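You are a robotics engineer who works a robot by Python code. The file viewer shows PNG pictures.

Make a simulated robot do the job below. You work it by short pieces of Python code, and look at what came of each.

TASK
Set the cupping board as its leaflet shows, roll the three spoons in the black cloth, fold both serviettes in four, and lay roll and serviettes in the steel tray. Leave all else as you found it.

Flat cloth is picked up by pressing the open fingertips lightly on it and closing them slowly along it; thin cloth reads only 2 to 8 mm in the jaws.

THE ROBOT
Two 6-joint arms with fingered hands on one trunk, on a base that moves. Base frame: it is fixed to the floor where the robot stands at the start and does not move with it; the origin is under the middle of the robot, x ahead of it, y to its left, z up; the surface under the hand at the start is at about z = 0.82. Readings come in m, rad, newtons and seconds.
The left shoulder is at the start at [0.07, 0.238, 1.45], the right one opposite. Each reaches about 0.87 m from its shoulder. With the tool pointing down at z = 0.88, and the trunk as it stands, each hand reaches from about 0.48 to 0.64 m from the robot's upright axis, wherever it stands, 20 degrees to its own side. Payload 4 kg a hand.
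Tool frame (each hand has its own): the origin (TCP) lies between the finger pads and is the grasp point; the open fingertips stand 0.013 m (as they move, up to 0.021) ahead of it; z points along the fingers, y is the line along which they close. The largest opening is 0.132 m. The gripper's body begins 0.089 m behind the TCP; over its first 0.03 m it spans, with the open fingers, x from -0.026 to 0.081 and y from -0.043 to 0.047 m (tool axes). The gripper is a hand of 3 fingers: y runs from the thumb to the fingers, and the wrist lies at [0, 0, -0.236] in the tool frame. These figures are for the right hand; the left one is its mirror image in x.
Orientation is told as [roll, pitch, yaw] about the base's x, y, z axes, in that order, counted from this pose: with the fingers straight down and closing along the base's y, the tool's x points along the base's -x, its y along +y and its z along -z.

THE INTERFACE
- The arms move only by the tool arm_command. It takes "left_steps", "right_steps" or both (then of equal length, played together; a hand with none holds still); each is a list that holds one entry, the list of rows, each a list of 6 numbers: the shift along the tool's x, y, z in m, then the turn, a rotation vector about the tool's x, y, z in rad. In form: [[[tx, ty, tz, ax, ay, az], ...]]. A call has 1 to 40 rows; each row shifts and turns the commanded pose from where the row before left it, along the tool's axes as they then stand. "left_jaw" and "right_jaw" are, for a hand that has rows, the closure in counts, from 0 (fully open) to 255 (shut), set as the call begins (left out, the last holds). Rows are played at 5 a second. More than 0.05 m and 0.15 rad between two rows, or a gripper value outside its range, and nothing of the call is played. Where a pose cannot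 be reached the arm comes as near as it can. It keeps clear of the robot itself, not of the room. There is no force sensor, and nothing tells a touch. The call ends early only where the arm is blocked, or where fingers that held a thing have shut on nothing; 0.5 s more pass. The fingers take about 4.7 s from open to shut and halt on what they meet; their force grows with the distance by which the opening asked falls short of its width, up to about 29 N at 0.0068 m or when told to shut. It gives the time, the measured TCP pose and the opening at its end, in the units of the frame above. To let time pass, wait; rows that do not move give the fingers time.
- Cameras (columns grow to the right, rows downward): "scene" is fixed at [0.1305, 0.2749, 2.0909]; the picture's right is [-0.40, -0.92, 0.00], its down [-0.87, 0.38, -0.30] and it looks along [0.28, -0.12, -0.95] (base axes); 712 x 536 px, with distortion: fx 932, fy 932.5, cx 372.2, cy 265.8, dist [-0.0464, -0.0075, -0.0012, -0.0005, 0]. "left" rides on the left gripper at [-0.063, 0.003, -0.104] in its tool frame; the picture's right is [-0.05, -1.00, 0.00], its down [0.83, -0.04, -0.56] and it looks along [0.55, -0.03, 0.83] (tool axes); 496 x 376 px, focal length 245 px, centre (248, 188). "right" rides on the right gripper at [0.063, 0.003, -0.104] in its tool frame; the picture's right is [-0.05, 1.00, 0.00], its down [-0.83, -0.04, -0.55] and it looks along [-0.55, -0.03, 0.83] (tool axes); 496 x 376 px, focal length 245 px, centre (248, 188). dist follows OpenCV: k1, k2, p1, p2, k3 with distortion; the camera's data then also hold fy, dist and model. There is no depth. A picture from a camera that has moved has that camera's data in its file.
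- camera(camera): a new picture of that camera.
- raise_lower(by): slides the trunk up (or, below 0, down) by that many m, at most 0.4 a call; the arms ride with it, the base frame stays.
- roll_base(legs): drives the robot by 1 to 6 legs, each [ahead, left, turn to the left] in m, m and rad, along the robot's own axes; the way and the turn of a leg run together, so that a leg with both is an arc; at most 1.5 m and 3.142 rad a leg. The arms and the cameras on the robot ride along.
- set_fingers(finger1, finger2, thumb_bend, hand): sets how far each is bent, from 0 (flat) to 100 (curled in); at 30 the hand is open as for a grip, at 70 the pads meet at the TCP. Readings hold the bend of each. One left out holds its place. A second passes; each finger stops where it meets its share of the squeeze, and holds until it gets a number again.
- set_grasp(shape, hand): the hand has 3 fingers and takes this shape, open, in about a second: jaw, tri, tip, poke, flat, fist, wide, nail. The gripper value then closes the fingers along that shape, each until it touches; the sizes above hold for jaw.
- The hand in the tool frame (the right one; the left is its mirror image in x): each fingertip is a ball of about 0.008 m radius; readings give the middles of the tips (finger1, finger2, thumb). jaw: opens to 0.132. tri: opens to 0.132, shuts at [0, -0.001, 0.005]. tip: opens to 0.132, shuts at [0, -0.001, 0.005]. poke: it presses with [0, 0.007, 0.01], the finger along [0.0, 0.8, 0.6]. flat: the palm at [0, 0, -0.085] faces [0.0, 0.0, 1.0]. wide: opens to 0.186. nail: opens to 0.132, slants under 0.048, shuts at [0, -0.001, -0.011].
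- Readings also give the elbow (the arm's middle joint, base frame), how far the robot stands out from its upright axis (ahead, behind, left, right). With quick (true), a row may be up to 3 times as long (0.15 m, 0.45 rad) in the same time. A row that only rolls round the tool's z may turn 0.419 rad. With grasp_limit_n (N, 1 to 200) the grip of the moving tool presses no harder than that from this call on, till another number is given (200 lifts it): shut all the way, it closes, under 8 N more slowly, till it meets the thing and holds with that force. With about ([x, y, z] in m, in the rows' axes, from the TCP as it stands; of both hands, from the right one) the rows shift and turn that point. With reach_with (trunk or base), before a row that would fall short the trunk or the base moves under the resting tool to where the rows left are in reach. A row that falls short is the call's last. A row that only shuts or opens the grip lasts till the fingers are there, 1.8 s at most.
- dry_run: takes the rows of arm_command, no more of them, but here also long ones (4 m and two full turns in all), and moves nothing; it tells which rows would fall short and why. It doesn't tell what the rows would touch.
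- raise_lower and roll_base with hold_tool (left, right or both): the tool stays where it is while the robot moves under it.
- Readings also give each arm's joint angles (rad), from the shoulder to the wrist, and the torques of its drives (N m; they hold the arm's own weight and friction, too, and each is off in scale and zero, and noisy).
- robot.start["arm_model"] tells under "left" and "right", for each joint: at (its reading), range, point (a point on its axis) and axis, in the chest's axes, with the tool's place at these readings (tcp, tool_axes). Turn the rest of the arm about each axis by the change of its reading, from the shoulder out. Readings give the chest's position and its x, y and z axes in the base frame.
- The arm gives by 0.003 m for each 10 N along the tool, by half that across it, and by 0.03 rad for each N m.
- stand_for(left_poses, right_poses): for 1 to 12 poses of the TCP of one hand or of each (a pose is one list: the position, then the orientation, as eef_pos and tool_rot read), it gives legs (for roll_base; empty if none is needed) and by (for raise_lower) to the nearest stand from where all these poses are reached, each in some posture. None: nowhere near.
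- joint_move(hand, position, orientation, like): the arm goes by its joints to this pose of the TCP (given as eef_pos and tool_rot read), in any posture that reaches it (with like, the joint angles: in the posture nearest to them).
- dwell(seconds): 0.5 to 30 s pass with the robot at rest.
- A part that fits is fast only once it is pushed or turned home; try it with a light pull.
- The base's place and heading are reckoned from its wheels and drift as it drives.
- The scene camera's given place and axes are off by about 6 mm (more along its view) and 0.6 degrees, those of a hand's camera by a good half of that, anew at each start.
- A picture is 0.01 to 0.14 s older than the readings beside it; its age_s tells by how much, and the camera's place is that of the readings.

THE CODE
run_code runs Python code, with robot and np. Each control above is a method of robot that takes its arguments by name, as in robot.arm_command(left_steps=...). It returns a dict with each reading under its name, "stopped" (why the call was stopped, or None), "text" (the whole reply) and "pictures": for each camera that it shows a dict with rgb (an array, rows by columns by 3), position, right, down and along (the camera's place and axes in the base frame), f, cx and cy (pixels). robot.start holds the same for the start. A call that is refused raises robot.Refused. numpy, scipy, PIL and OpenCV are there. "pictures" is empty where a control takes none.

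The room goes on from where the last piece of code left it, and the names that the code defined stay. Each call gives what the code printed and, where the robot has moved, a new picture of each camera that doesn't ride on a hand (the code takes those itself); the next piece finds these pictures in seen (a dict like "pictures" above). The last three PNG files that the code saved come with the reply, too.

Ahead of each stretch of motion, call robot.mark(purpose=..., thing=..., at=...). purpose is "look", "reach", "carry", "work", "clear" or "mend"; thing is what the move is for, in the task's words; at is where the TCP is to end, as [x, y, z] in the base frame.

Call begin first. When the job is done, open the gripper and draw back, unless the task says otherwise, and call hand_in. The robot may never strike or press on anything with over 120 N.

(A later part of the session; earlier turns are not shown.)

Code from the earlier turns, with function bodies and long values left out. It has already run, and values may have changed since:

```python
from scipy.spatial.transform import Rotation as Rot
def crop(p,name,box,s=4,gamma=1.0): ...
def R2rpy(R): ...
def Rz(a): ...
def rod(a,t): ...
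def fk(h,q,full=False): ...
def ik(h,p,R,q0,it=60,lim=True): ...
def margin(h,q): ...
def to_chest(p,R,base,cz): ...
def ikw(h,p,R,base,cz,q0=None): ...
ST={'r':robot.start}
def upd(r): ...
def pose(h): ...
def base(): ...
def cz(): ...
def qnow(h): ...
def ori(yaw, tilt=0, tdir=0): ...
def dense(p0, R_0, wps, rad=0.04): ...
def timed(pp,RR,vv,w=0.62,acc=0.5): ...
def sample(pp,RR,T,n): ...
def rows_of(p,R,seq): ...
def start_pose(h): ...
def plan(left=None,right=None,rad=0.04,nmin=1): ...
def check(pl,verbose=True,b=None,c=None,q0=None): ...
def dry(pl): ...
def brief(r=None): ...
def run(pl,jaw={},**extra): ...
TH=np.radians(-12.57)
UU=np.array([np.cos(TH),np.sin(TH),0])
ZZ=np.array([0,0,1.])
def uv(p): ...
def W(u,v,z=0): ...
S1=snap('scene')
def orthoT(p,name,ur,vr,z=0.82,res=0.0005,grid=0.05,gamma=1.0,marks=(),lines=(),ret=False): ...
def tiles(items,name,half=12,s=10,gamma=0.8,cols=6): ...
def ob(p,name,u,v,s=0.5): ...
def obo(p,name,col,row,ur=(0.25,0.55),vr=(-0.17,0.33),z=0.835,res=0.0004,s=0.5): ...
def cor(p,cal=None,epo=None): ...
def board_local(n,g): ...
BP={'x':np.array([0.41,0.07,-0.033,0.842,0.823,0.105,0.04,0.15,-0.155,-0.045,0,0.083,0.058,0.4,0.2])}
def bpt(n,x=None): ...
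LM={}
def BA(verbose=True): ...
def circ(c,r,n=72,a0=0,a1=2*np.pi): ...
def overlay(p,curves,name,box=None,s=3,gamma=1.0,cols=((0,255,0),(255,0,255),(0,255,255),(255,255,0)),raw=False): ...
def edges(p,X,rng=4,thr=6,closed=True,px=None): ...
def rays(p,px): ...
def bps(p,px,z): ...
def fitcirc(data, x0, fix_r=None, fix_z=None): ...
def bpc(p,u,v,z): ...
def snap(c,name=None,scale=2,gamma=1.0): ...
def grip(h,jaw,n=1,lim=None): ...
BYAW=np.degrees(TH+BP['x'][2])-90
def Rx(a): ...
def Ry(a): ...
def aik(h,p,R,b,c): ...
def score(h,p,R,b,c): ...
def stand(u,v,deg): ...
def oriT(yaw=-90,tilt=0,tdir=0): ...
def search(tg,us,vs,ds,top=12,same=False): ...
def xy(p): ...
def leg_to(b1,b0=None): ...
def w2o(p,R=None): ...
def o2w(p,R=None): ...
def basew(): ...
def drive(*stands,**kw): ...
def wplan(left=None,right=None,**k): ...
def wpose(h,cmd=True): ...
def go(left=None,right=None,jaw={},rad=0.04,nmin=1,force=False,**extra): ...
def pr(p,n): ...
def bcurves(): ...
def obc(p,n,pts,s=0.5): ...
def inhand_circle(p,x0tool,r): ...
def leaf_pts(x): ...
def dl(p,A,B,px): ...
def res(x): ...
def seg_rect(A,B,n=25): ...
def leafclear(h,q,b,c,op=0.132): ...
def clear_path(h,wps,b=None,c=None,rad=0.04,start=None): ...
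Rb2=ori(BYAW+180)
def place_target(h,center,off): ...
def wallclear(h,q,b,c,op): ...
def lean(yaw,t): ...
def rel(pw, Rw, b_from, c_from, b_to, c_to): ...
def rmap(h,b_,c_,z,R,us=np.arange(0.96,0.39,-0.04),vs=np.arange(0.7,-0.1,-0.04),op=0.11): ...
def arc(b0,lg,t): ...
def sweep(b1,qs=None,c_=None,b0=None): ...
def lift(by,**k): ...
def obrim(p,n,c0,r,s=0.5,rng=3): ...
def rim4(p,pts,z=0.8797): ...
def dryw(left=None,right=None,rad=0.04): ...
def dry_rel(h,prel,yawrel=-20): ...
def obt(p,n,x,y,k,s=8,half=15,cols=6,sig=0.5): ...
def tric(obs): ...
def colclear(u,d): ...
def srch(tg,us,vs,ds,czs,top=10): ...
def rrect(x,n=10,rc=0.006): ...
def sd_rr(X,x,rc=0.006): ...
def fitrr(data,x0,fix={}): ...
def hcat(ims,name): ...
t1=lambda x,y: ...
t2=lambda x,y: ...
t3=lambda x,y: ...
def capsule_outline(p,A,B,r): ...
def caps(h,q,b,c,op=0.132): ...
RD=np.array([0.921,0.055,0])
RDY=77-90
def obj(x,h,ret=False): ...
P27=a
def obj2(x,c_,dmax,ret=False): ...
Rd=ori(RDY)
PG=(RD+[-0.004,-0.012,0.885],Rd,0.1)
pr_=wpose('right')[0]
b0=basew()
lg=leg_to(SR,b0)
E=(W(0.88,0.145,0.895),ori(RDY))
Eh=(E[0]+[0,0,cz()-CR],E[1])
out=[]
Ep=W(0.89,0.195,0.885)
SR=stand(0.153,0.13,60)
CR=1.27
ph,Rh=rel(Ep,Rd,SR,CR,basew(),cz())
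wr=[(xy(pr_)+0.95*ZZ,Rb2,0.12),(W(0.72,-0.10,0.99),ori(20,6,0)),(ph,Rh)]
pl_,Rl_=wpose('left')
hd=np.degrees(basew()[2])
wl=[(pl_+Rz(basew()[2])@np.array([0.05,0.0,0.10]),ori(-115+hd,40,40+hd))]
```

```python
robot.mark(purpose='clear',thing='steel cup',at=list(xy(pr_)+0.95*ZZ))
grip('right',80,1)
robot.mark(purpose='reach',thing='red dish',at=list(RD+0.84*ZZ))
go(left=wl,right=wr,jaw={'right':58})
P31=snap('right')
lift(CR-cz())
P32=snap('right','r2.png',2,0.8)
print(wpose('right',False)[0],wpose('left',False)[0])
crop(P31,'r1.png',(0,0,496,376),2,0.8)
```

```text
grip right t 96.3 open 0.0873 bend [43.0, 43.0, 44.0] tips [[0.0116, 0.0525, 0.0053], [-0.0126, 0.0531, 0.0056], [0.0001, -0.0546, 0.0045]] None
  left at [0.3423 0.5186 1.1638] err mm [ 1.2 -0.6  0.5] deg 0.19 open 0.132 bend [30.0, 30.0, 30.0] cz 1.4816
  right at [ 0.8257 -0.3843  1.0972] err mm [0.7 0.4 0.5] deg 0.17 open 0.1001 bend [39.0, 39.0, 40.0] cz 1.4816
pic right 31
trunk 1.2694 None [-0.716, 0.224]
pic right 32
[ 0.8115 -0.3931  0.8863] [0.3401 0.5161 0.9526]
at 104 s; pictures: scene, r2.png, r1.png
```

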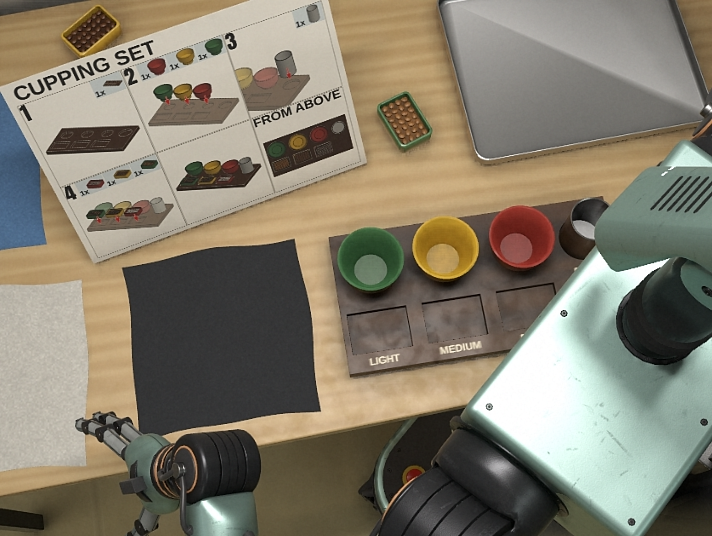

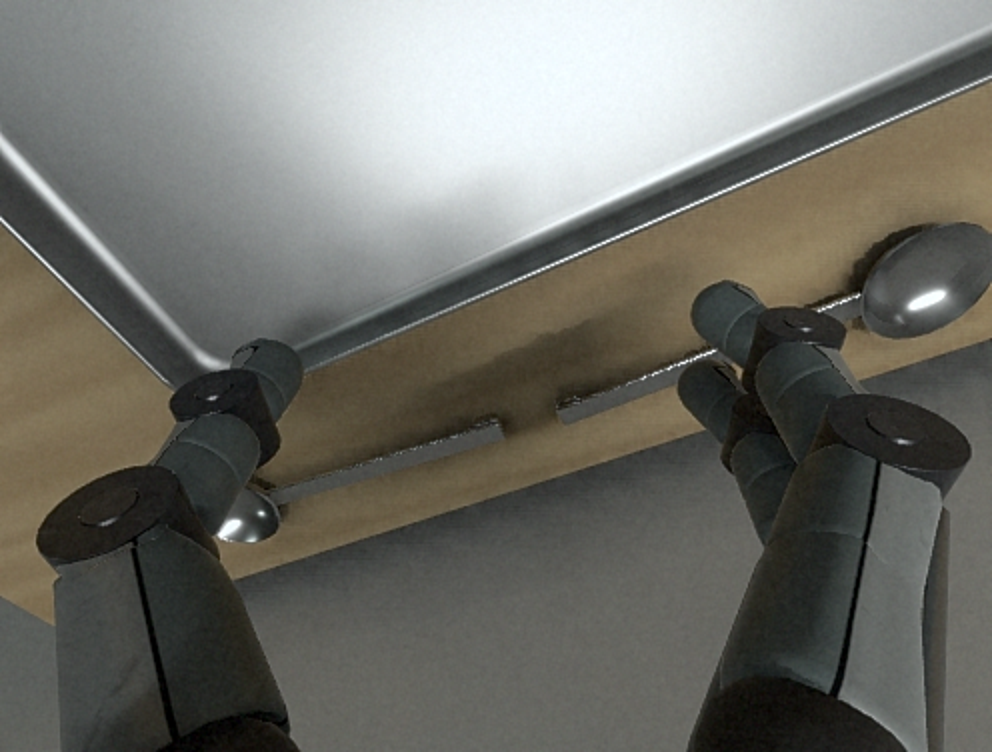

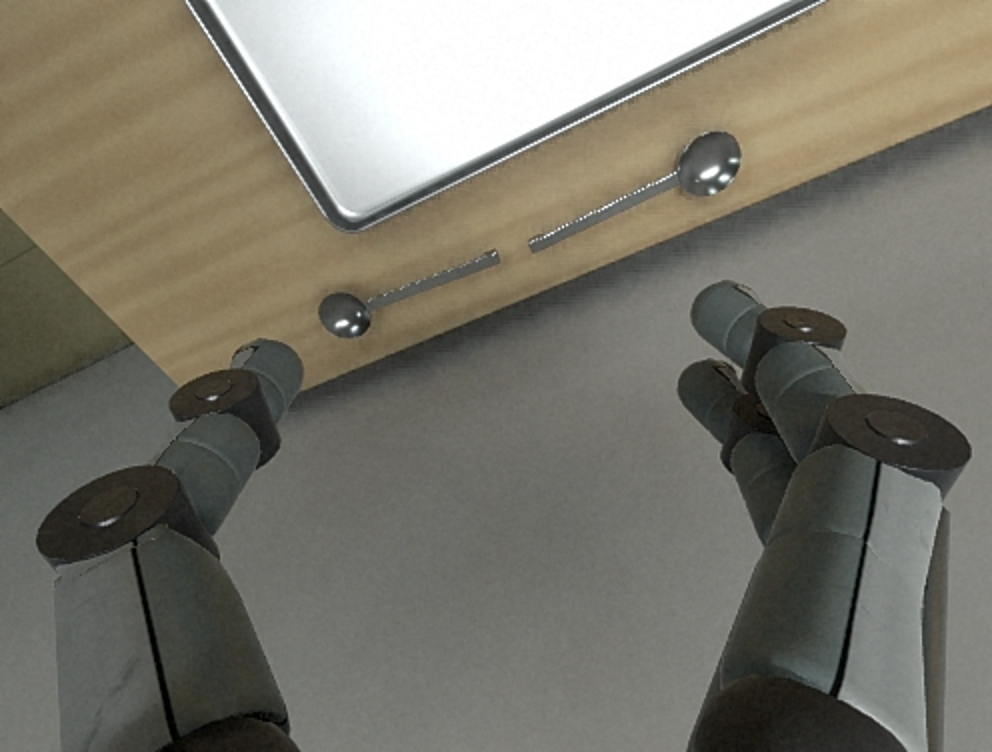

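```python
print('wall foot',[uv(p) for p in bps(P31,[[0,204],[66,171.5]],0.0)],[uv(p) for p in bps(P27,[[0,112],[53,110.5]],0.0)],'at z .08',[uv(p) for p in bps(P31,[[0,204],[66,171.5]],0.08)])
print('back edge',[uv(p) for p in bps(P31,[[153,195],[495,53]],0.82)])
crop(P31,'c.png',(0,120,120,240),6,0.6)
drive(SR)
a=snap('right'); P33=a
RDx=[0.921,0.055,0.845,np.radians(77),0.079,0.053]
overlay(a,[rrect(RDx),[LM['pP']]],'a.png',None,3,0.8)
```

```text
wall foot [array([ 1.0247, -1.9461]), array([ 1.022 , -1.3952])] [array([ 1.0354, -1.4359]), array([ 1.0292, -1.2082])] at z .08 [array([ 1.0109, -1.8285]), array([ 1.0083, -1.3142])]
back edge [array([ 0.9888, -0.4542]), array([0.9865, 0.1191])]
legs [[0.093 0.098 0.368]] stopped None now [0.1547 0.1284] deg 60.6 ep 6 t 106.5
pic right 33
at 106 s; pictures: scene, c.png, a.png
```

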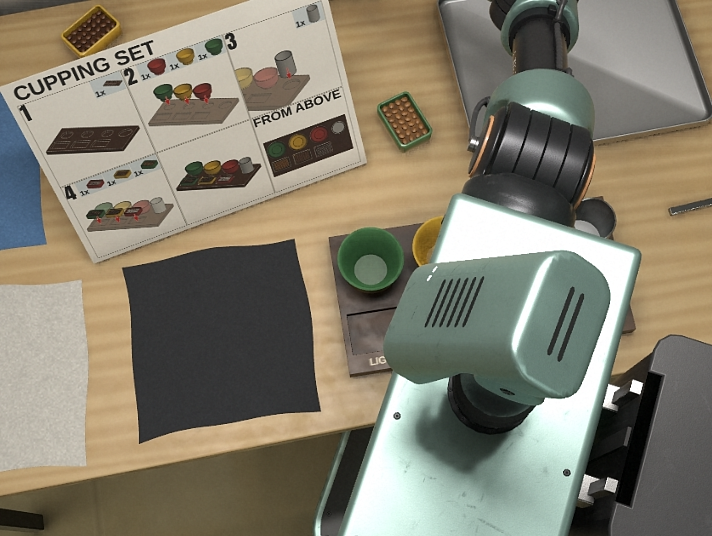

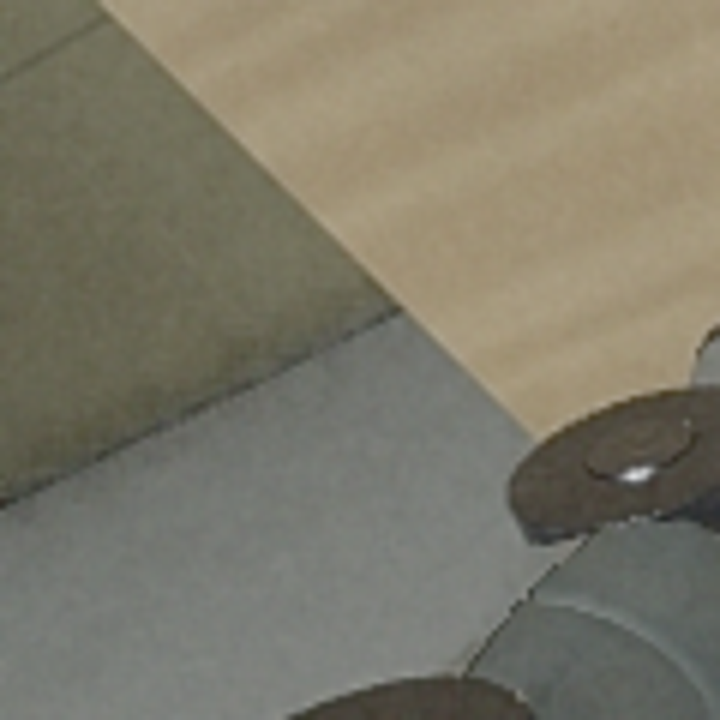

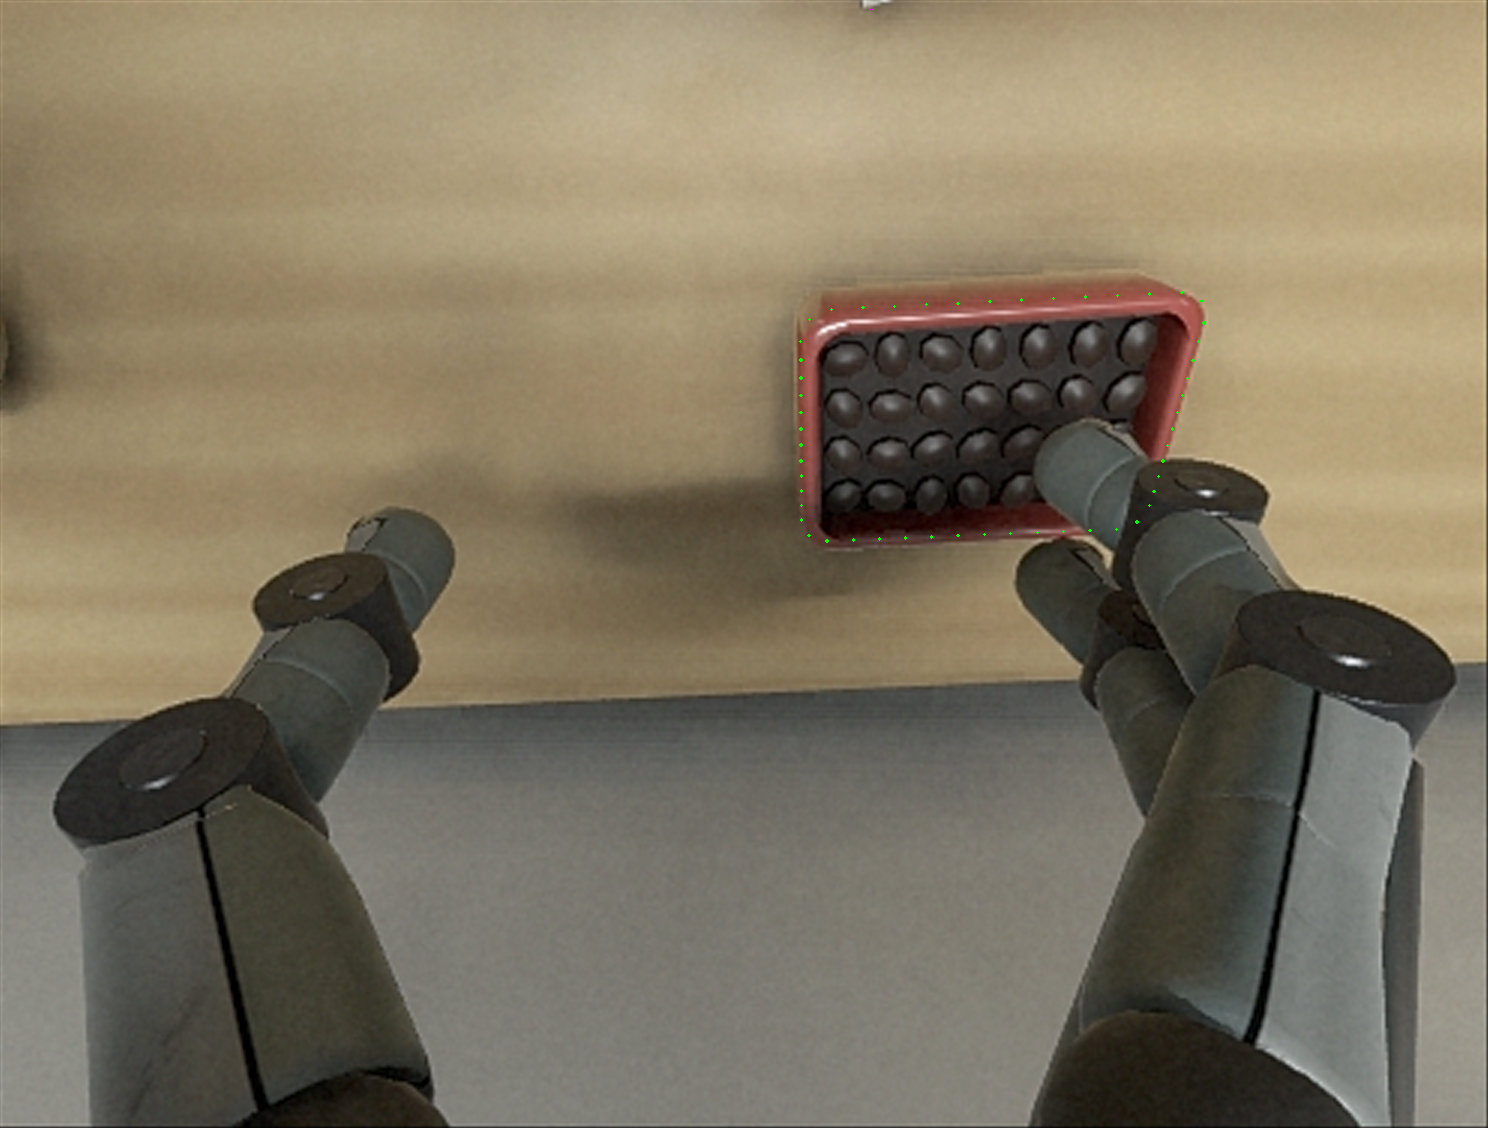

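```python
def wallclear(h,q,b,c,op): return min(1.018-max(A@UU,B@UU)-r for A,B,r in caps(h,q,b,c,op).values())
X=bps(a,np.array([(845,357),(1135,343),(843,496)])/3,0.84); cc=(X[1]+X[2])/2; ang=np.degrees(np.arctan2(*(X[1]-X[0])[1::-1])); print(cc,ang,np.linalg.norm(X[1]-X[0]),np.linalg.norm(X[2]-X[0]))
rim=np.array([(799,400),(801,500),(900,546),(1050,540),(1180,410),(1196,350),(1100,302),(900,312)])/3
x=fitrr([(a,rim)],RDx,{2:0.845})
RD=xy((cc+x[:3])/2); Rd=ori(np.degrees(x[3])-90)
wp=[(RD+0.875*ZZ,Rd,0.1),(RD+0.841*ZZ,Rd,0.05)]
clear_path('right',wp,rad=0.012)
go(right=wp,rad=0.012)
print(wpose('right',False)[0]-RD)
b=snap('right'); overlay(b,[rrect(x)],'a.png',None,2,0.8)
```

```text
[0.922  0.0548 0.84  ] 77.1399128000763 0.05954253896689427 0.032799402180154646
rr [0.9226 0.0546 0.845  1.349  0.0795 0.0541] deg 77.3 inl 1.0
right rows 7 min margin 0.31 leaflet clearance (0.037, 'fore1', array([0.922, 0.055, 0.857]))
  right at [0.9301 0.0637 0.8405] err mm [ 0.3 -1.2 -0.5] deg 0.20 open 0.1001 bend [39.0, 39.0, 40.0] cz 1.2694
[ 0.0003 -0.0012  0.8405]
pic right 34
at 108 s; pictures: scene, a.png
```

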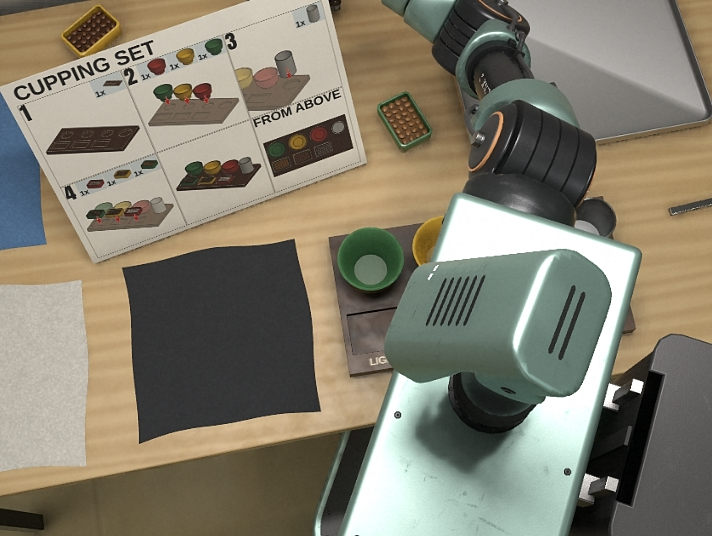

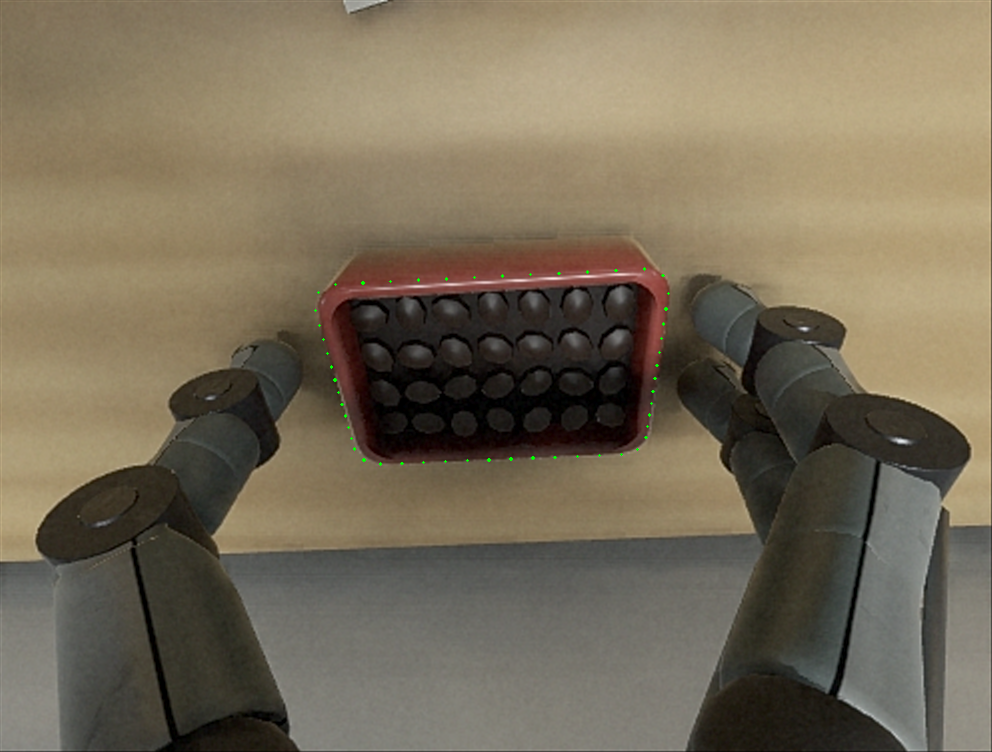

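```python
go(right=[(RD+[0,0.001,0.844],Rd,0.02)],jaw={'right':255},nmin=5,grasp_limit_n=10)
print(ST['r']['right_opening'],ST['r']['right_fingertips'])
if ST['r']['right_opening']>0.081: grip('right',255,1)
assert 0.07<ST['r']['right_opening']<0.081
g0=snap('right'); ZG=wpose('right',False)[0][2]
R3=xy(bpt('R3')); Rp=ori(BYAW+90)
robot.mark(purpose='carry',thing='red dish',at=list(R3+0.856*ZZ))
wp=[(RD+0.875*ZZ,Rd,0.08),(W(0.888,0.21,0.895),Rd,0.12)]
go(right=wp,rad=0.015)
g1=snap('right','r.png',2,0.8)
SB=stand(0.07,0.22,20)
sweep(SB)
```

```text
right at [0.9304 0.0652 0.8437] err mm [ 0.6 -0.7 -0.3] deg 0.23 open 0.0735 bend [49.0, 48.0, 47.0] cz 1.2694
0.0735 [[0.0123, 0.0425, 0.0059], [-0.0115, 0.0434, 0.0048], [-0.0001, -0.0487, 0.0037]]
pic right 35
  right at [0.921  0.0212 0.8946] err mm [ 0.5 -0.6 -0.4] deg 0.21 open 0.0735 bend [49.0, 48.0, 47.0] cz 1.2694
pic right 36
base [0.155 0.129] col 0.031 | l tcp [-0.01  0.69] z 0.95 leaf (0.506, 'f1') wall 0.94 | r tcp [0.89 0.21] z 0.90 leaf (0.059, 'wrist') wall 0.08
base [0.136 0.139] col 0.061 | l tcp [0.04 0.72] z 0.95 leaf (0.462, 'f1') wall 0.89 | r tcp [0.87 0.14] z 0.90 leaf (0.082, 'cam') wall 0.09
base [0.119 0.152] col 0.091 | l tcp [0.09 0.74] z 0.95 leaf (0.418, 'f1') wall 0.84 | r tcp [0.85 0.06] z 0.90 leaf (0.125, 'cam') wall 0.12
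base [0.104 0.167] col 0.119 | l tcp [0.14 0.75] z 0.95 leaf (0.372, 'f1') wall 0.78 | r tcp [ 0.82 -0.01] z 0.90 leaf (0.178, 'cam') wall 0.15
base [0.091 0.183] col 0.146 | l tcp [0.2  0.76] z 0.95 leaf (0.326, 'f1') wall 0.72 | r tcp [ 0.78 -0.08] z 0.90 leaf (0.225, 'f1') wall 0.18
base [0.079 0.201] col 0.171 | l tcp [0.25 0.76] z 0.95 leaf (0.278, 'f1') wall 0.67 | r tcp [ 0.73 -0.14] z 0.90 leaf (0.271, 'f1') wall 0.22
base [0.07 0.22] col 0.193 | l tcp [0.31 0.76] z 0.95 leaf (0.228, 'f1') wall 0.61 | r tcp [ 0.68 -0.19] z 0.90 leaf (0.318, 'f1') wall 0.26
at 112 s; pictures: scene, r.png
```

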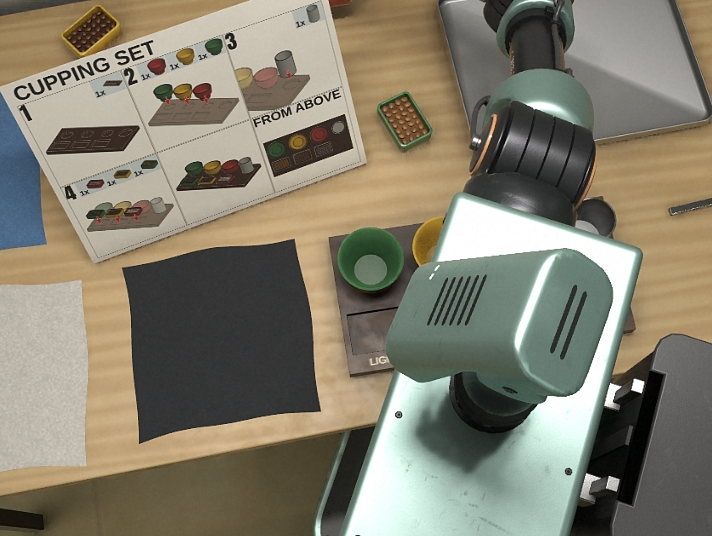

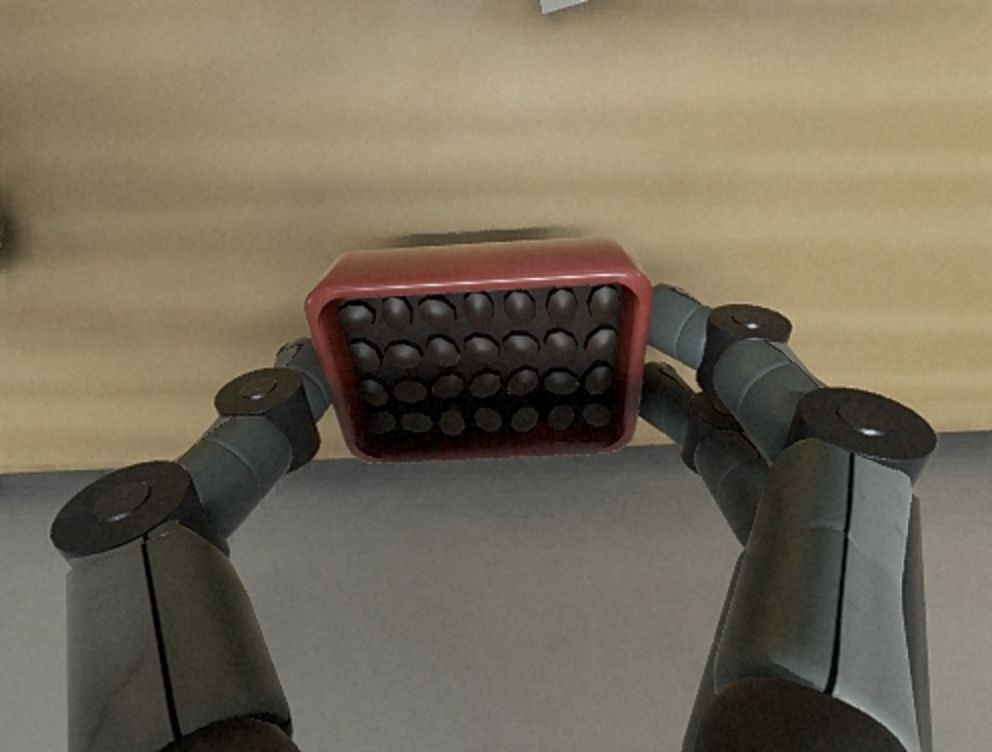

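```python
drive(SB)
lift(1.45-cz())
wp=[(W(0.55,-0.07,0.97),Rp),(R3+0.945*ZZ,Rp),(R3+0.885*ZZ,Rp,0.1)]
clear_path('right',wp)
go(right=wp,rad=0.03)
a=snap('right'); overlay(a,bcurves(),'a.png',None,3,0.6)
```

```text
legs [[-0.006  0.127 -0.709]] stopped None now [0.0724 0.2251] deg 20.1 ep 7 t 114.9
trunk 1.4504 None [-0.896, 0.044]
right rows 15 min margin 0.21 leaflet clearance (0.214, 'f1', array([ 0.505, -0.176,  0.969]))
  right at [ 0.3641 -0.0633  0.8849] err mm [ 0.1 -0.7 -0.1] deg 0.22 open 0.0735 bend [49.0, 48.0, 47.0] cz 1.4505
pic right 37
at 122 s; pictures: scene, a.png
```

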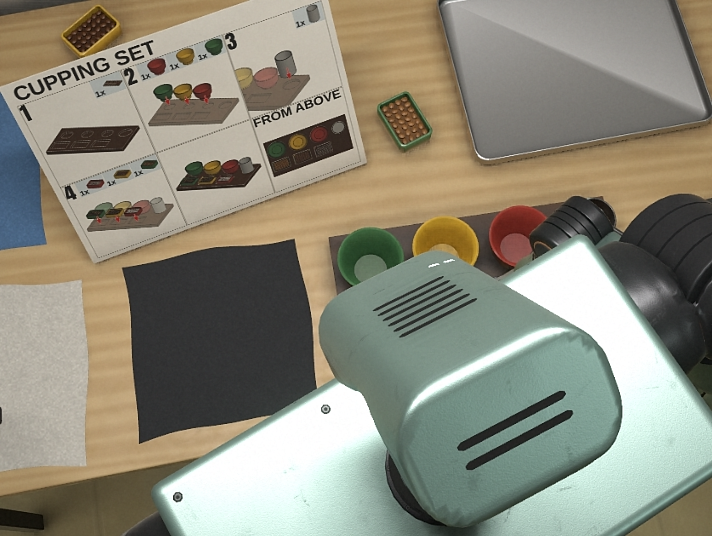

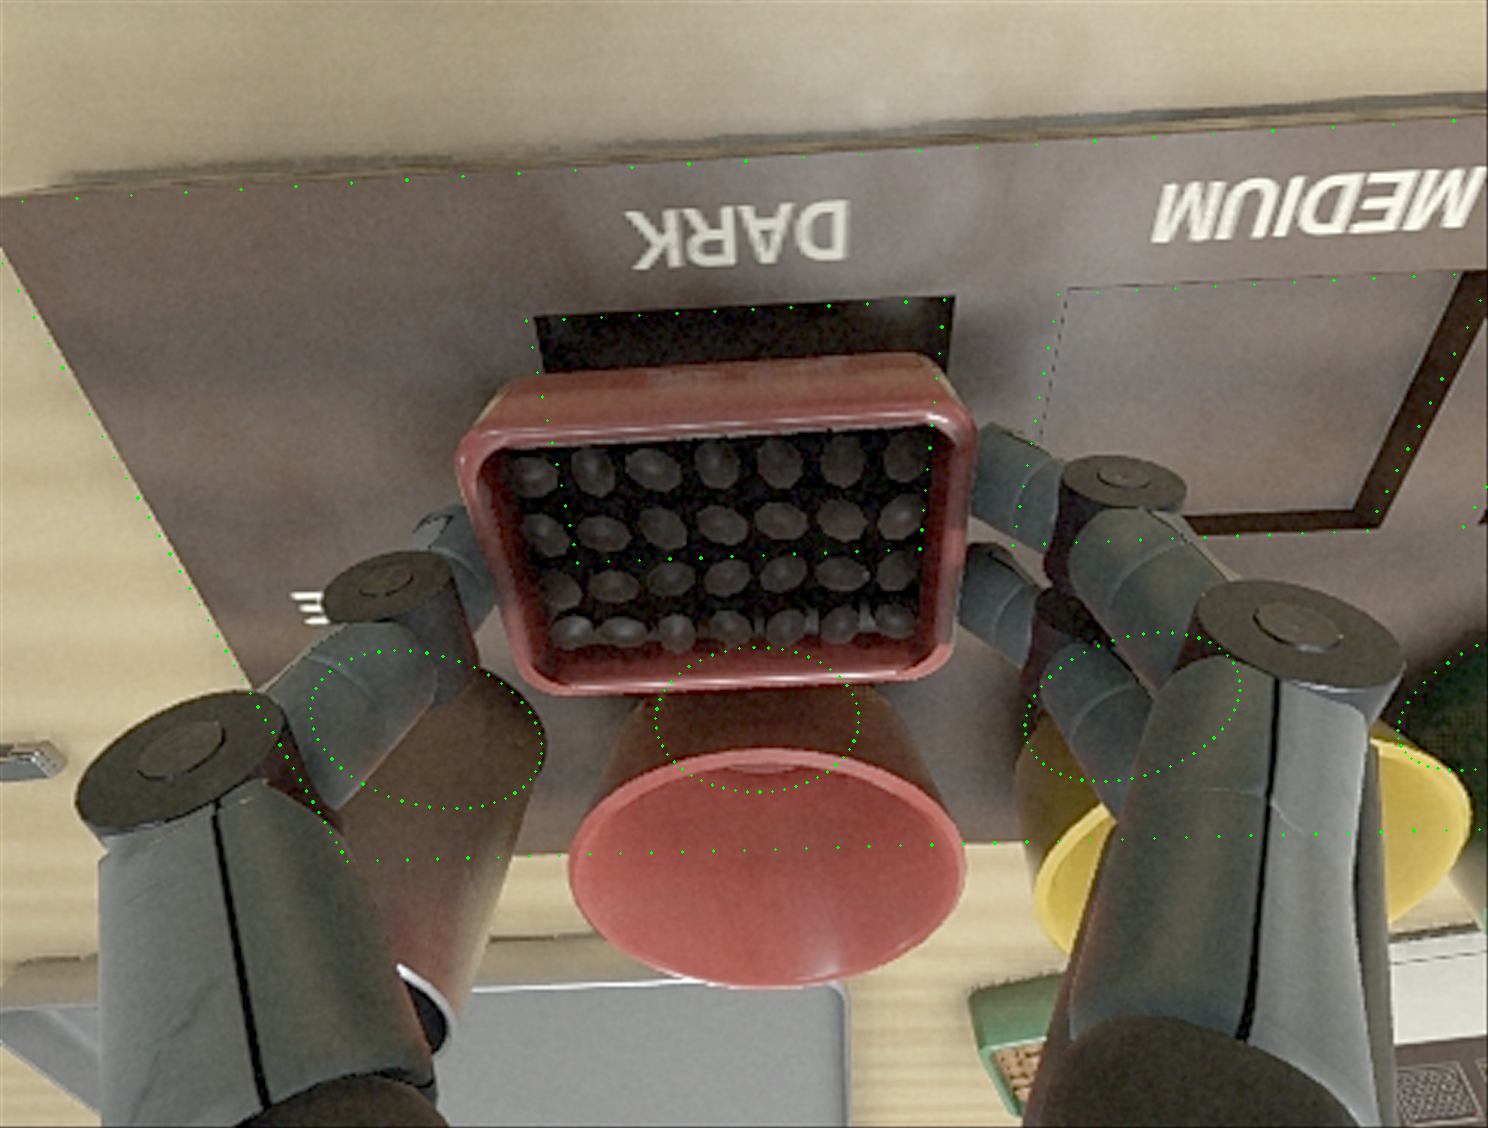

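```python
for n,u,v in [('R3NR',534,316),('R3NL',955,295),('R2NR',1069,288),('R2FL',1382,528)]: ob(a,n,u/3,v/3,0.4)
ob(a,'lJ',*pr(a,'lJ'),50)
BA(); R3=xy(bpt('R3'))
pm,Rm=wpose('right',False)
rim=np.array([(462,500),(510,650),(640,694),(880,683),(958,620),(972,470),(850,407),(560,421)])/3
x=fitrr([(a,rim)],[pm[0],pm[1],pm[2]+0.004,np.radians(76),0.0795,0.054],{4:0.0795})
X=bps(a,np.array([(533,477),(905,459),(573,631),(893,621)])/3,x[2]-0.005); print(X.mean(0),np.linalg.norm(X[1]-X[0]),np.linalg.norm(X[2]-X[0]),np.degrees(np.arctan2(*(X[1]+X[3]-X[0]-X[2])[1::-1])))
print(Rm.T@(x[:3]-pm),x[:3]-R3,'target angle',np.degrees(TH+BP['x'][2])+90)
overlay(a,bcurves()+[rrect(x),rrect([x[0],x[1],x[2]-0.025,*x[3:]])],'a.png',(130,80,350,250),5,0.6)
```

```text
rms 0.44
scene [ 0.2 -2.6  1.6 -1.7 -3.9  0.1] sd [3.3 3.8 1.4 2.9 2.4 0.9]
left [-1.5 -2.8 -0.4 -3.5  3.8 -1.1] sd [0.8 1.3 1.2 1.9 1.9 1.3]
right [ 1.4 -4.3 -4.4  2.7  0.9  2.7] sd [0.3 0.9 1.4 0.9 1.  0.9]
board [ 0.4075  0.0719 -0.0325  0.8408  0.8195  0.1054  0.0422  0.1504 -0.1557 -0.0449 -0.      0.0833  0.0582  0.4003  0.2   ] sd [0.0003 0.0003 0.0009 0.0017 0.0018]
{1: array([-0.0029, -0.0028, -0.0023]), 2: array([-0.0024, -0.0055, -0.0064]), 3: array([-0.    , -0.    , -0.0093]), 4: array([-0.0045, -0.0032, -0.0124]), 5: array([-0.0088, -0.0005, -0.013 ]), 6: array([-0.    , -0.    , -0.0137]), 7: array([-0.0047, -0.0018, -0.0148])}
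big [(6, 'sp1', array([-1.2, -0.5])), (37, 'lJ', array([ 2.5, -0.5]))]
rr [ 0.3548 -0.0706  0.8886  1.3319  0.0795  0.0547] deg 76.3 inl 1.0
[ 0.3549 -0.0704  0.8836] 0.05969315218739426 0.03190987577238386 75.38945303746705
[ 0.0001 -0.0021 -0.0037] [-0.0001 -0.0049  0.8886] target angle 75.56761729688526
at 122 s; pictures: a.png
```

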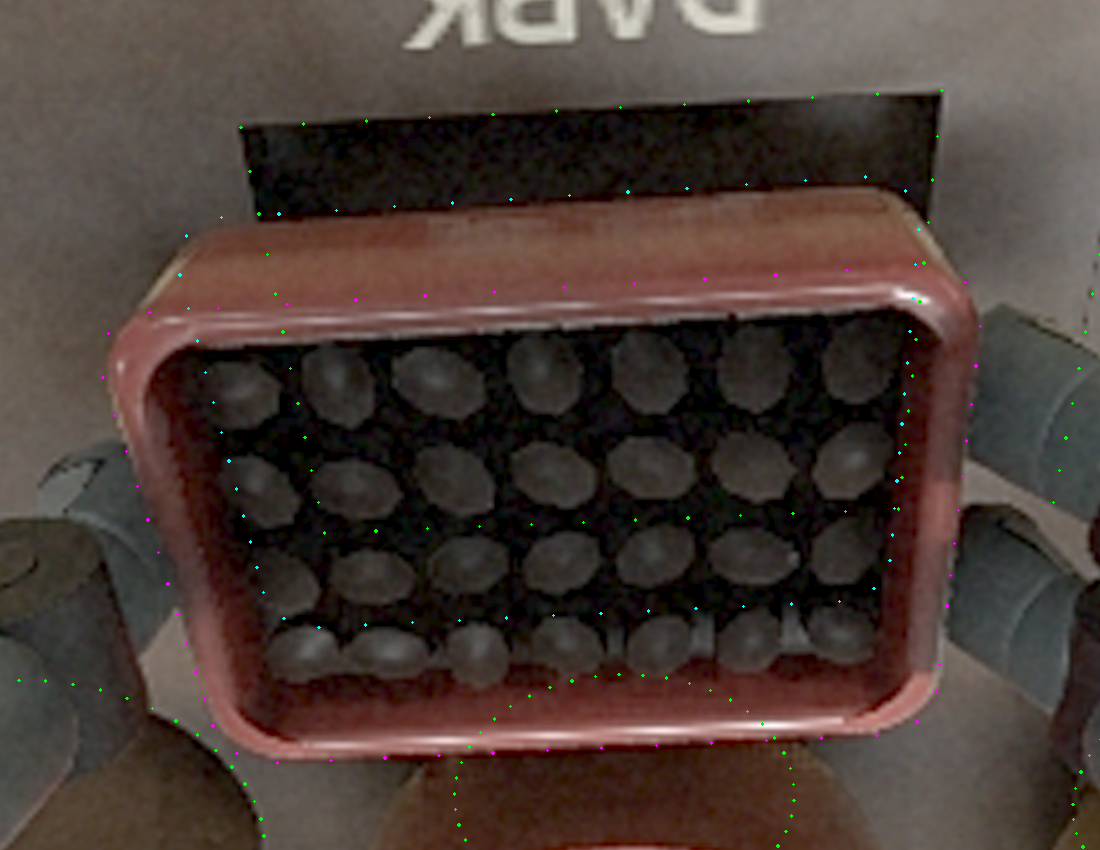

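```python
off=Rm.T@(x[:3]-pm)+[-0.0003,0,0]
t=place_target('right',R3,off); print(t-R3)
Rp_=Rz(np.radians(-0.3))@wpose('right')[1]
go(right=[(t+0.872*ZZ,Rp_,0.05),(t+0.854*ZZ,Rp_,0.03)],rad=0.003)
b=snap('right'); pm,Rm=wpose('right',False); print(pm+Rm@off-R3)
overlay(b,bcurves()+[rrect([R3[0],R3[1],0.8576,np.radians(75.57),0.0795,0.054])],'a.png',(130,80,350,250),5,0.6)
```

```text
[0.0002 0.0028 0.    ]
  right at [ 0.3636 -0.0582  0.8561] err mm [-0.1 -0.6  2.1] deg 0.31 open 0.073 bend [49.0, 49.0, 47.0] cz 1.4506
pic right 38
[-0.0002  0.0001  0.8598]
at 123 s; pictures: scene, a.png
```

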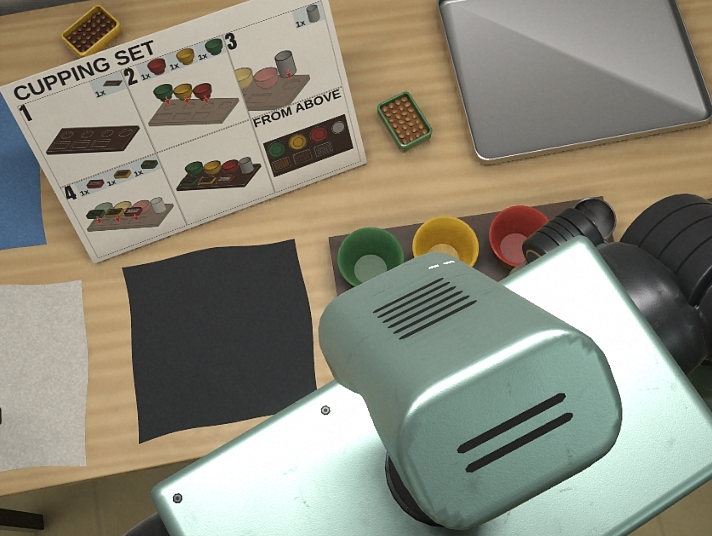

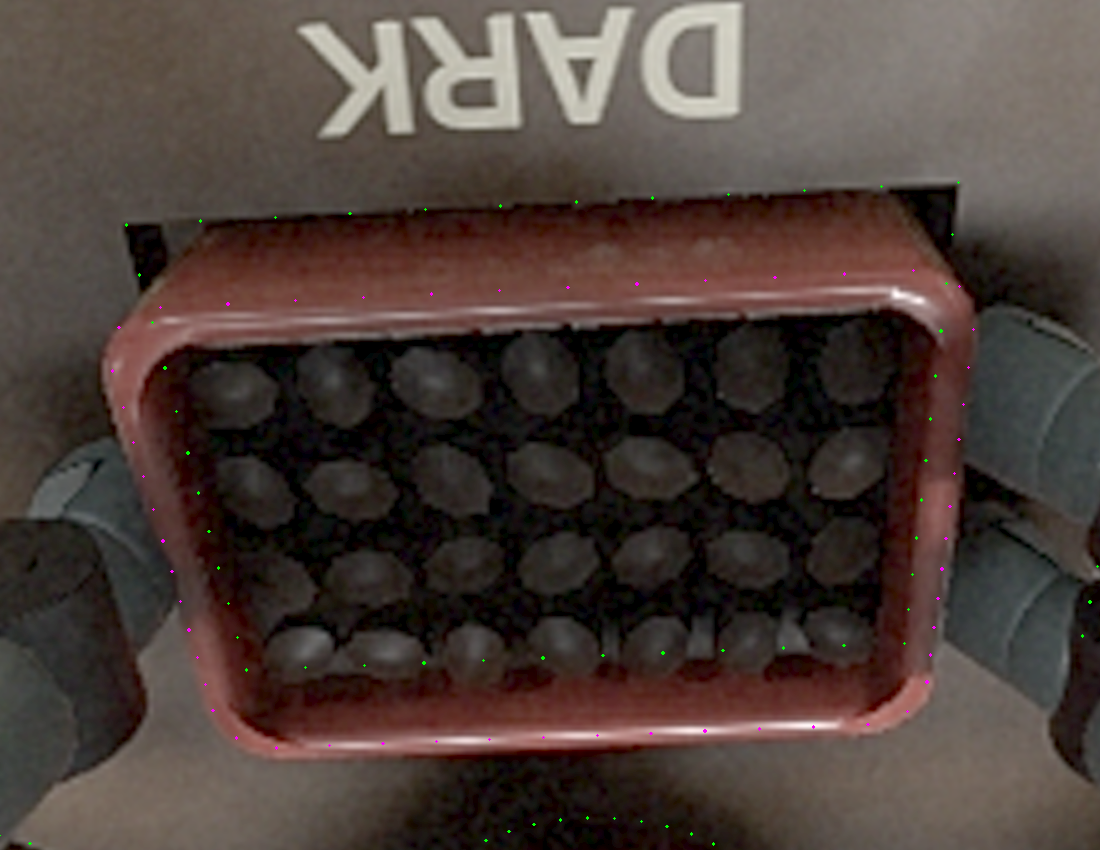

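```python
ys=bps(S1,np.array([(61,38),(98,4),(121,25),(84,58)]),0.845); print(ys.mean(0),np.degrees(np.arctan2(*(ys[1]+ys[2]-ys[0]-ys[3])[1::-1])))
YD=xy(ys.mean(0)); Ry_=ori(-156)
out=[]
for d in (-25,-30,-35,-40,-45,-50,-55):
  u=min(0.2,0.246-0.036+0.055*np.cos(np.radians(d))-0.1*abs(np.sin(np.radians(d))))
  best=[]
  for v in np.arange(0.3,0.8,0.02):
    for c_ in np.arange(1.26,1.45,0.02):
      b_=stand(u,v,d); q=aik('left',YD+0.843*ZZ,Ry_,b_,c_); qp=aik('left',YD+0.89*ZZ,Ry_,b_,c_)
      if q is None or qp is None or qp[1]>1.3 or q[3]<0.48 or min(margin('left',x_).min() for x_ in (q,qp))<0.1: continue
      best.append((leafclear('left',q,b_,c_,0.1)[0],u,v,d,c_,q[1],q[3]))
  best.sort(reverse=True); print(np.array(best[:2]).round(3))
GD=np.array([0.685,-0.024,0]); R1=xy(bpt('R1')); R2=xy(bpt('R2')); Rl=ori(BYAW+90-180)
o=srch([('left',R2+0.856*ZZ,Rl,(0,0.09)),('left',R1+0.856*ZZ,Rl,(0,0.09)),('left',GD+0.843*ZZ,ori(5.3-90),(0,0.09))],np.arange(0.0,0.2,0.03),np.arange(-0.2,0.4,0.03),range(-60,1,5),[1.40,1.43,1.46],10)
```

```text
[1.0119 0.3556 0.845 ] -64.8051452653487
[[ -0.002   0.2     0.48  -25.      1.38    0.233   0.486]
 [ -0.007   0.2     0.46  -25.      1.38    0.267   0.54 ]]
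[[  0.013   0.2     0.42  -30.      1.42    0.411   0.49 ]
 [  0.013   0.2     0.38  -30.      1.42    0.475   0.494]]
[[  0.019   0.198   0.3   -35.      1.42    0.691   0.495]
 [  0.015   0.198   0.52  -35.      1.42    0.351   0.514]]
[[  0.028   0.188   0.38  -40.      1.44    0.647   0.481]
 [  0.026   0.188   0.48  -40.      1.44    0.499   0.481]]
[[  0.03    0.178   0.4   -45.      1.44    0.711   0.508]
 [  0.028   0.178   0.66  -45.      1.26    0.432   1.014]]
[[  0.037   0.169   0.64  -50.      1.26    0.622   1.111]
 [  0.037   0.169   0.62  -50.      1.26    0.673   1.15 ]]
[[  0.045   0.16    0.64  -55.      1.26    0.778   1.142]
 [  0.045   0.16    0.62  -55.      1.26    0.833   1.176]]
[[  0.268   0.03   -0.02  -25.      1.46 ]
 [  0.265   0.06   -0.08  -15.      1.46 ]
 [  0.262   0.      0.04  -35.      1.46 ]
 [  0.244   0.09   -0.11  -10.      1.46 ]
 [  0.24    0.12   -0.17    0.      1.46 ]
 [  0.237   0.06   -0.05  -20.      1.46 ]
 [  0.236   0.03    0.01  -30.      1.46 ]
 [  0.23    0.12   -0.14   -5.      1.46 ]
 [  0.225   0.12   -0.11   -5.      1.46 ]
 [  0.223   0.12   -0.14    0.      1.46 ]]
at 123 s; pictures: none, as the robot has not moved
```

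```python
out=[]
for d in (-58,-62,-66,-70):
  u=0.246-0.036+0.055*np.cos(np.radians(d))-0.1*abs(np.sin(np.radians(d)))
  best=[]
  for v in np.arange(0.3,0.8,0.02):
    for c_ in (1.39,1.41,1.43,1.45):
      b_=stand(u,v,d); q=aik('left',YD+0.843*ZZ,Ry_,b_,c_); qp=aik('left',YD+[-0.005,0.015,0.89],Ry_,b_,c_)
      if q is None or qp is None or qp[1]>1.25 or q[3]<0.48 or min(margin('left',x_).min() for x_ in (q,qp))<0.1: continue
      sw=min(leafclear('left',qp,stand(u,v,d+k),c_,0.1)[0] for k in (0,5,10,15))
      best.append((leafclear('left',q,b_,c_,0.1)[0],sw,u,v,d,c_,qp[1],q[3]))
  best.sort(reverse=True); print(np.array(best[:4]).round(3))
```

```text
[[  0.044   0.106   0.154   0.36  -58.      1.41    1.21    0.516]
 [  0.043   0.104   0.154   0.38  -58.      1.41    1.204   0.588]
 [  0.043   0.091   0.154   0.42  -58.      1.43    1.09    0.51 ]
 [  0.041   0.101   0.154   0.4   -58.      1.41    1.19    0.64 ]]
[[  0.049   0.117   0.148   0.4   -62.      1.41    1.244   0.561]
 [  0.049   0.117   0.148   0.38  -62.      1.41    1.245   0.485]
 [  0.048   0.115   0.148   0.42  -62.      1.41    1.235   0.615]
 [  0.046   0.111   0.148   0.44  -62.      1.41    1.219   0.655]]
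[[  0.051   0.119   0.141   0.48  -66.      1.41    1.241   0.646]
 [  0.049   0.105   0.141   0.5   -66.      1.43    1.126   0.489]
 [  0.048   0.114   0.141   0.5   -66.      1.41    1.216   0.666]
 [  0.047   0.1     0.141   0.52  -66.      1.43    1.102   0.505]]
[[  0.051   0.12    0.135   0.54  -70.      1.41    1.227   0.625]
 [  0.048   0.114   0.135   0.56  -70.      1.41    1.195   0.626]
 [  0.045   0.108   0.135   0.58  -70.      1.41    1.16    0.617]
 [  0.044   0.11    0.135   0.6   -70.      1.39    1.205   0.736]]
at 123 s; pictures: none, as the robot has not moved
```

```python
SY=stand(0.148,0.41,-61); CY=1.41; Ry_=ori(-64.8-90)
Ep=YD+[-0.008,0.03,0.893]
qE=aik('left',Ep,Ry_,SY,CY); print(qE)
ph,Rh=rel(Ep,Ry_,SY,CY,basew(),cz()); print(uv(ph),ph,np.degrees(R2rpy(Rh)))
pr_,Rr_=wpose('right'); hd=np.degrees(basew()[2])
wr=[(xy(pr_)+0.92*ZZ,Rr_,0.1),(xy(pr_)+[0.0,-0.015,0.99],ori(-20,8,hd),0.15)]
pl_,Rl_=wpose('left')
wl=[((pl_+ph)/2+Rz(basew()[2])@np.array([0.06,0.03,0]),Rot.from_matrix([Rl_,Rh]).mean().as_matrix()),(ph,Rh)]
clear_path('left',wl,rad=0.1); clear_path('right',wr)
ok=dryw(left=wl,right=wr,rad=0.1)
sweep(SY,{'left':qE,'right':aik('right',*wr[-1][:2],basew(),cz())},CY)
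```

```text
[-0.6143  1.2747  0.      0.9441  1.7522 -0.9208 -0.6293]
[0.0076 0.9911] [0.2231 0.9656 0.9336] [  0.       0.     -73.7691]
unreachable [0.4607 0.6857 1.1265]
right rows 7 min margin 0.01 leaflet clearance (0.258, 'f1', array([ 0.355, -0.063,  0.866]))
13 left hand would fall short: row 2, 3, 4, 5, 6, 7, 8, 9, 10, 11, 12, 13 (row 2: the arm can't take that pose from this posture; short by 0.022 m and 0.035 rad; another posture of the arm reaches the last pose; with reach_with the robot looks for a place from which the rows are in reach)
base [0.074 0.223] col 0.190 | l tcp [0.01 0.99] z 0.89 leaf (0.607, 'cam') wall 0.91 | r tcp [0.36 0.  ] z 0.95 leaf (0.281, 'f1') wall 0.62
base [0.066 0.259] col 0.223 | l tcp [0.18 1.02] z 0.89 leaf (0.503, 'cam') wall 0.74 | r tcp [ 0.3  -0.03] z 0.95 leaf (0.335, 'f1') wall 0.67
base [0.067 0.295] col 0.221 | l tcp [0.36 1.01] z 0.89 leaf (0.392, 'cam') wall 0.56 | r tcp [ 0.22 -0.04] z 0.95 leaf (0.39, 'f1') wall 0.73
base [0.076 0.33 ] col 0.186 | l tcp [0.52 0.96] z 0.89 leaf (0.275, 'cam') wall 0.40 | r tcp [ 0.15 -0.03] z 0.95 leaf (0.444, 'f1') wall 0.79
base [0.094 0.362] col 0.142 | l tcp [0.68 0.87] z 0.89 leaf (0.162, 'cam') wall 0.25 | r tcp [ 0.08 -0.  ] z 0.95 leaf (0.493, 'f1') wall 0.84
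base [0.118 0.389] col 0.091 | l tcp [0.8  0.74] z 0.89 leaf (0.103, 'wrist') wall 0.13 | r tcp [0.02 0.04] z 0.95 leaf (0.537, 'f1') wall 0.90
base [0.148 0.41 ] col 0.037 | l tcp [0.9 0.6] z 0.89 leaf (0.125, 'fore2') wall 0.05 | r tcp [-0.03  0.09] z 0.95 leaf (0.575, 'f1') wall 0.95
at 123 s; pictures: scene
```

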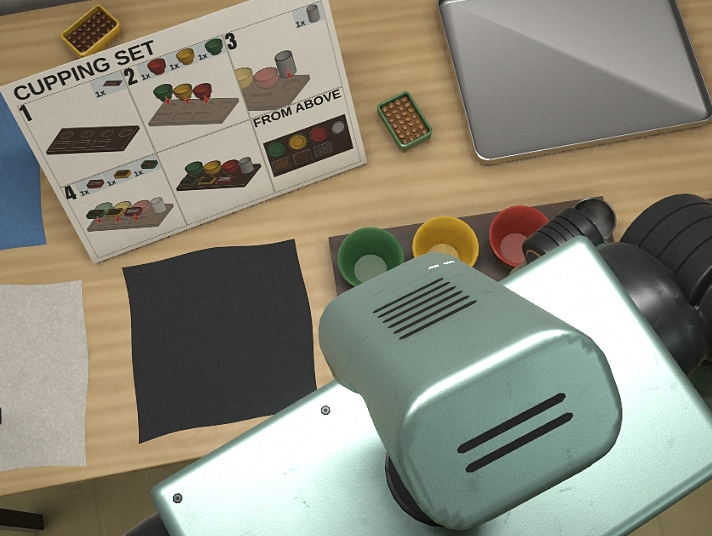

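```python
def fkw(h,q,b=None,c=None):
    b=basew() if b is None else b; c=cz() if c is None else c
    p,R=fk(h,q); Q=Rz(b[2]); return Q@(p+[0.0036,0,0])+np.array([b[0],b[1],c]),Q@R
def jpath(h,p1,R1,start=None,n=8,b=None,c=None,speed=0.2):
    b=basew() if b is None else b; c=cz() if c is None else c
    qa=aik(h,*(start or wpose(h)),b,c); qb=aik(h,p1,R1,b,c)
    return [(*fkw(h,qa+(qb-qa)*t,b,c),speed) for t in np.linspace(0,1,n+1)[1:-1]]+[(p1,R1,speed)]
wl=jpath('left',ph,Rh); print([uv(w[0]).round(2).tolist()+[round(w[0][2],2)] for w in wl])
wr=[(xy(pr_)+0.92*ZZ,Rr_,0.1),(xy(pr_)+[0.0,-0.015,0.975],ori(-20,8,hd),0.15)]
clear_path('left',wl,rad=0.1); clear_path('right',wr)
assert dryw(left=wl,right=wr,rad=0.03)
robot.mark(purpose='clear',thing='red dish',at=list(wr[-1][0]))
grip('right',80,1)
a=snap('right'); overlay(a,bcurves()+[rrect([R3[0],R3[1],0.8576,np.radians(75.57),0.0795,0.054])],'a.png',(130,80,350,250),4,0.6)
robot.mark(purpose='reach',thing='yellow dish',at=list(YD+0.843*ZZ))
go(left=wl,right=wr,rad=0.03,jaw={'left':50})
a=snap('right'); overlay(a,bcurves()+[rrect([R3[0],R3[1],0.8576,np.radians(75.57),0.0795,0.054])],'b.png',None,2,0.6)
```

```text
[[0.28, 0.79, np.float64(1.07)], [0.24, 0.81, np.float64(1.02)], [0.2, 0.83, np.float64(0.98)], [0.16, 0.85, np.float64(0.96)], [0.12, 0.88, np.float64(0.94)], [0.09, 0.91, np.float64(0.93)], [0.05, 0.95, np.float64(0.93)], [0.01, 0.99, np.float64(0.93)]]
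left rows 14 min margin 0.09 leaflet clearance (0.303, 'f1', array([0.461, 0.68 , 1.122]))
right rows 7 min margin 0.05 leaflet clearance (0.258, 'f1', array([ 0.355, -0.063,  0.865]))
14 every row is in reach
 grip right t 124.9 open 0.0944 bend [41.0, 41.0, 41.0] tips [[0.0116, 0.0552, 0.0054], [-0.0117, 0.0568, 0.0051], [-0.0001, -0.0546, 0.004]] None
pic right 39
  left at [0.2177 0.9682 0.9338] err mm [ 1.2 -0.7  0.2] deg 0.28 open 0.1038 bend [38.0, 38.0, 39.0] cz 1.4505
  right at [ 0.3628 -0.0729  0.9757] err mm [-1.1 -0.3  0.7] deg 0.04 open 0.0911 bend [43.0, 43.0, 43.0] cz 1.4505
pic right 40
at 129 s; pictures: scene, a.png, b.png
```

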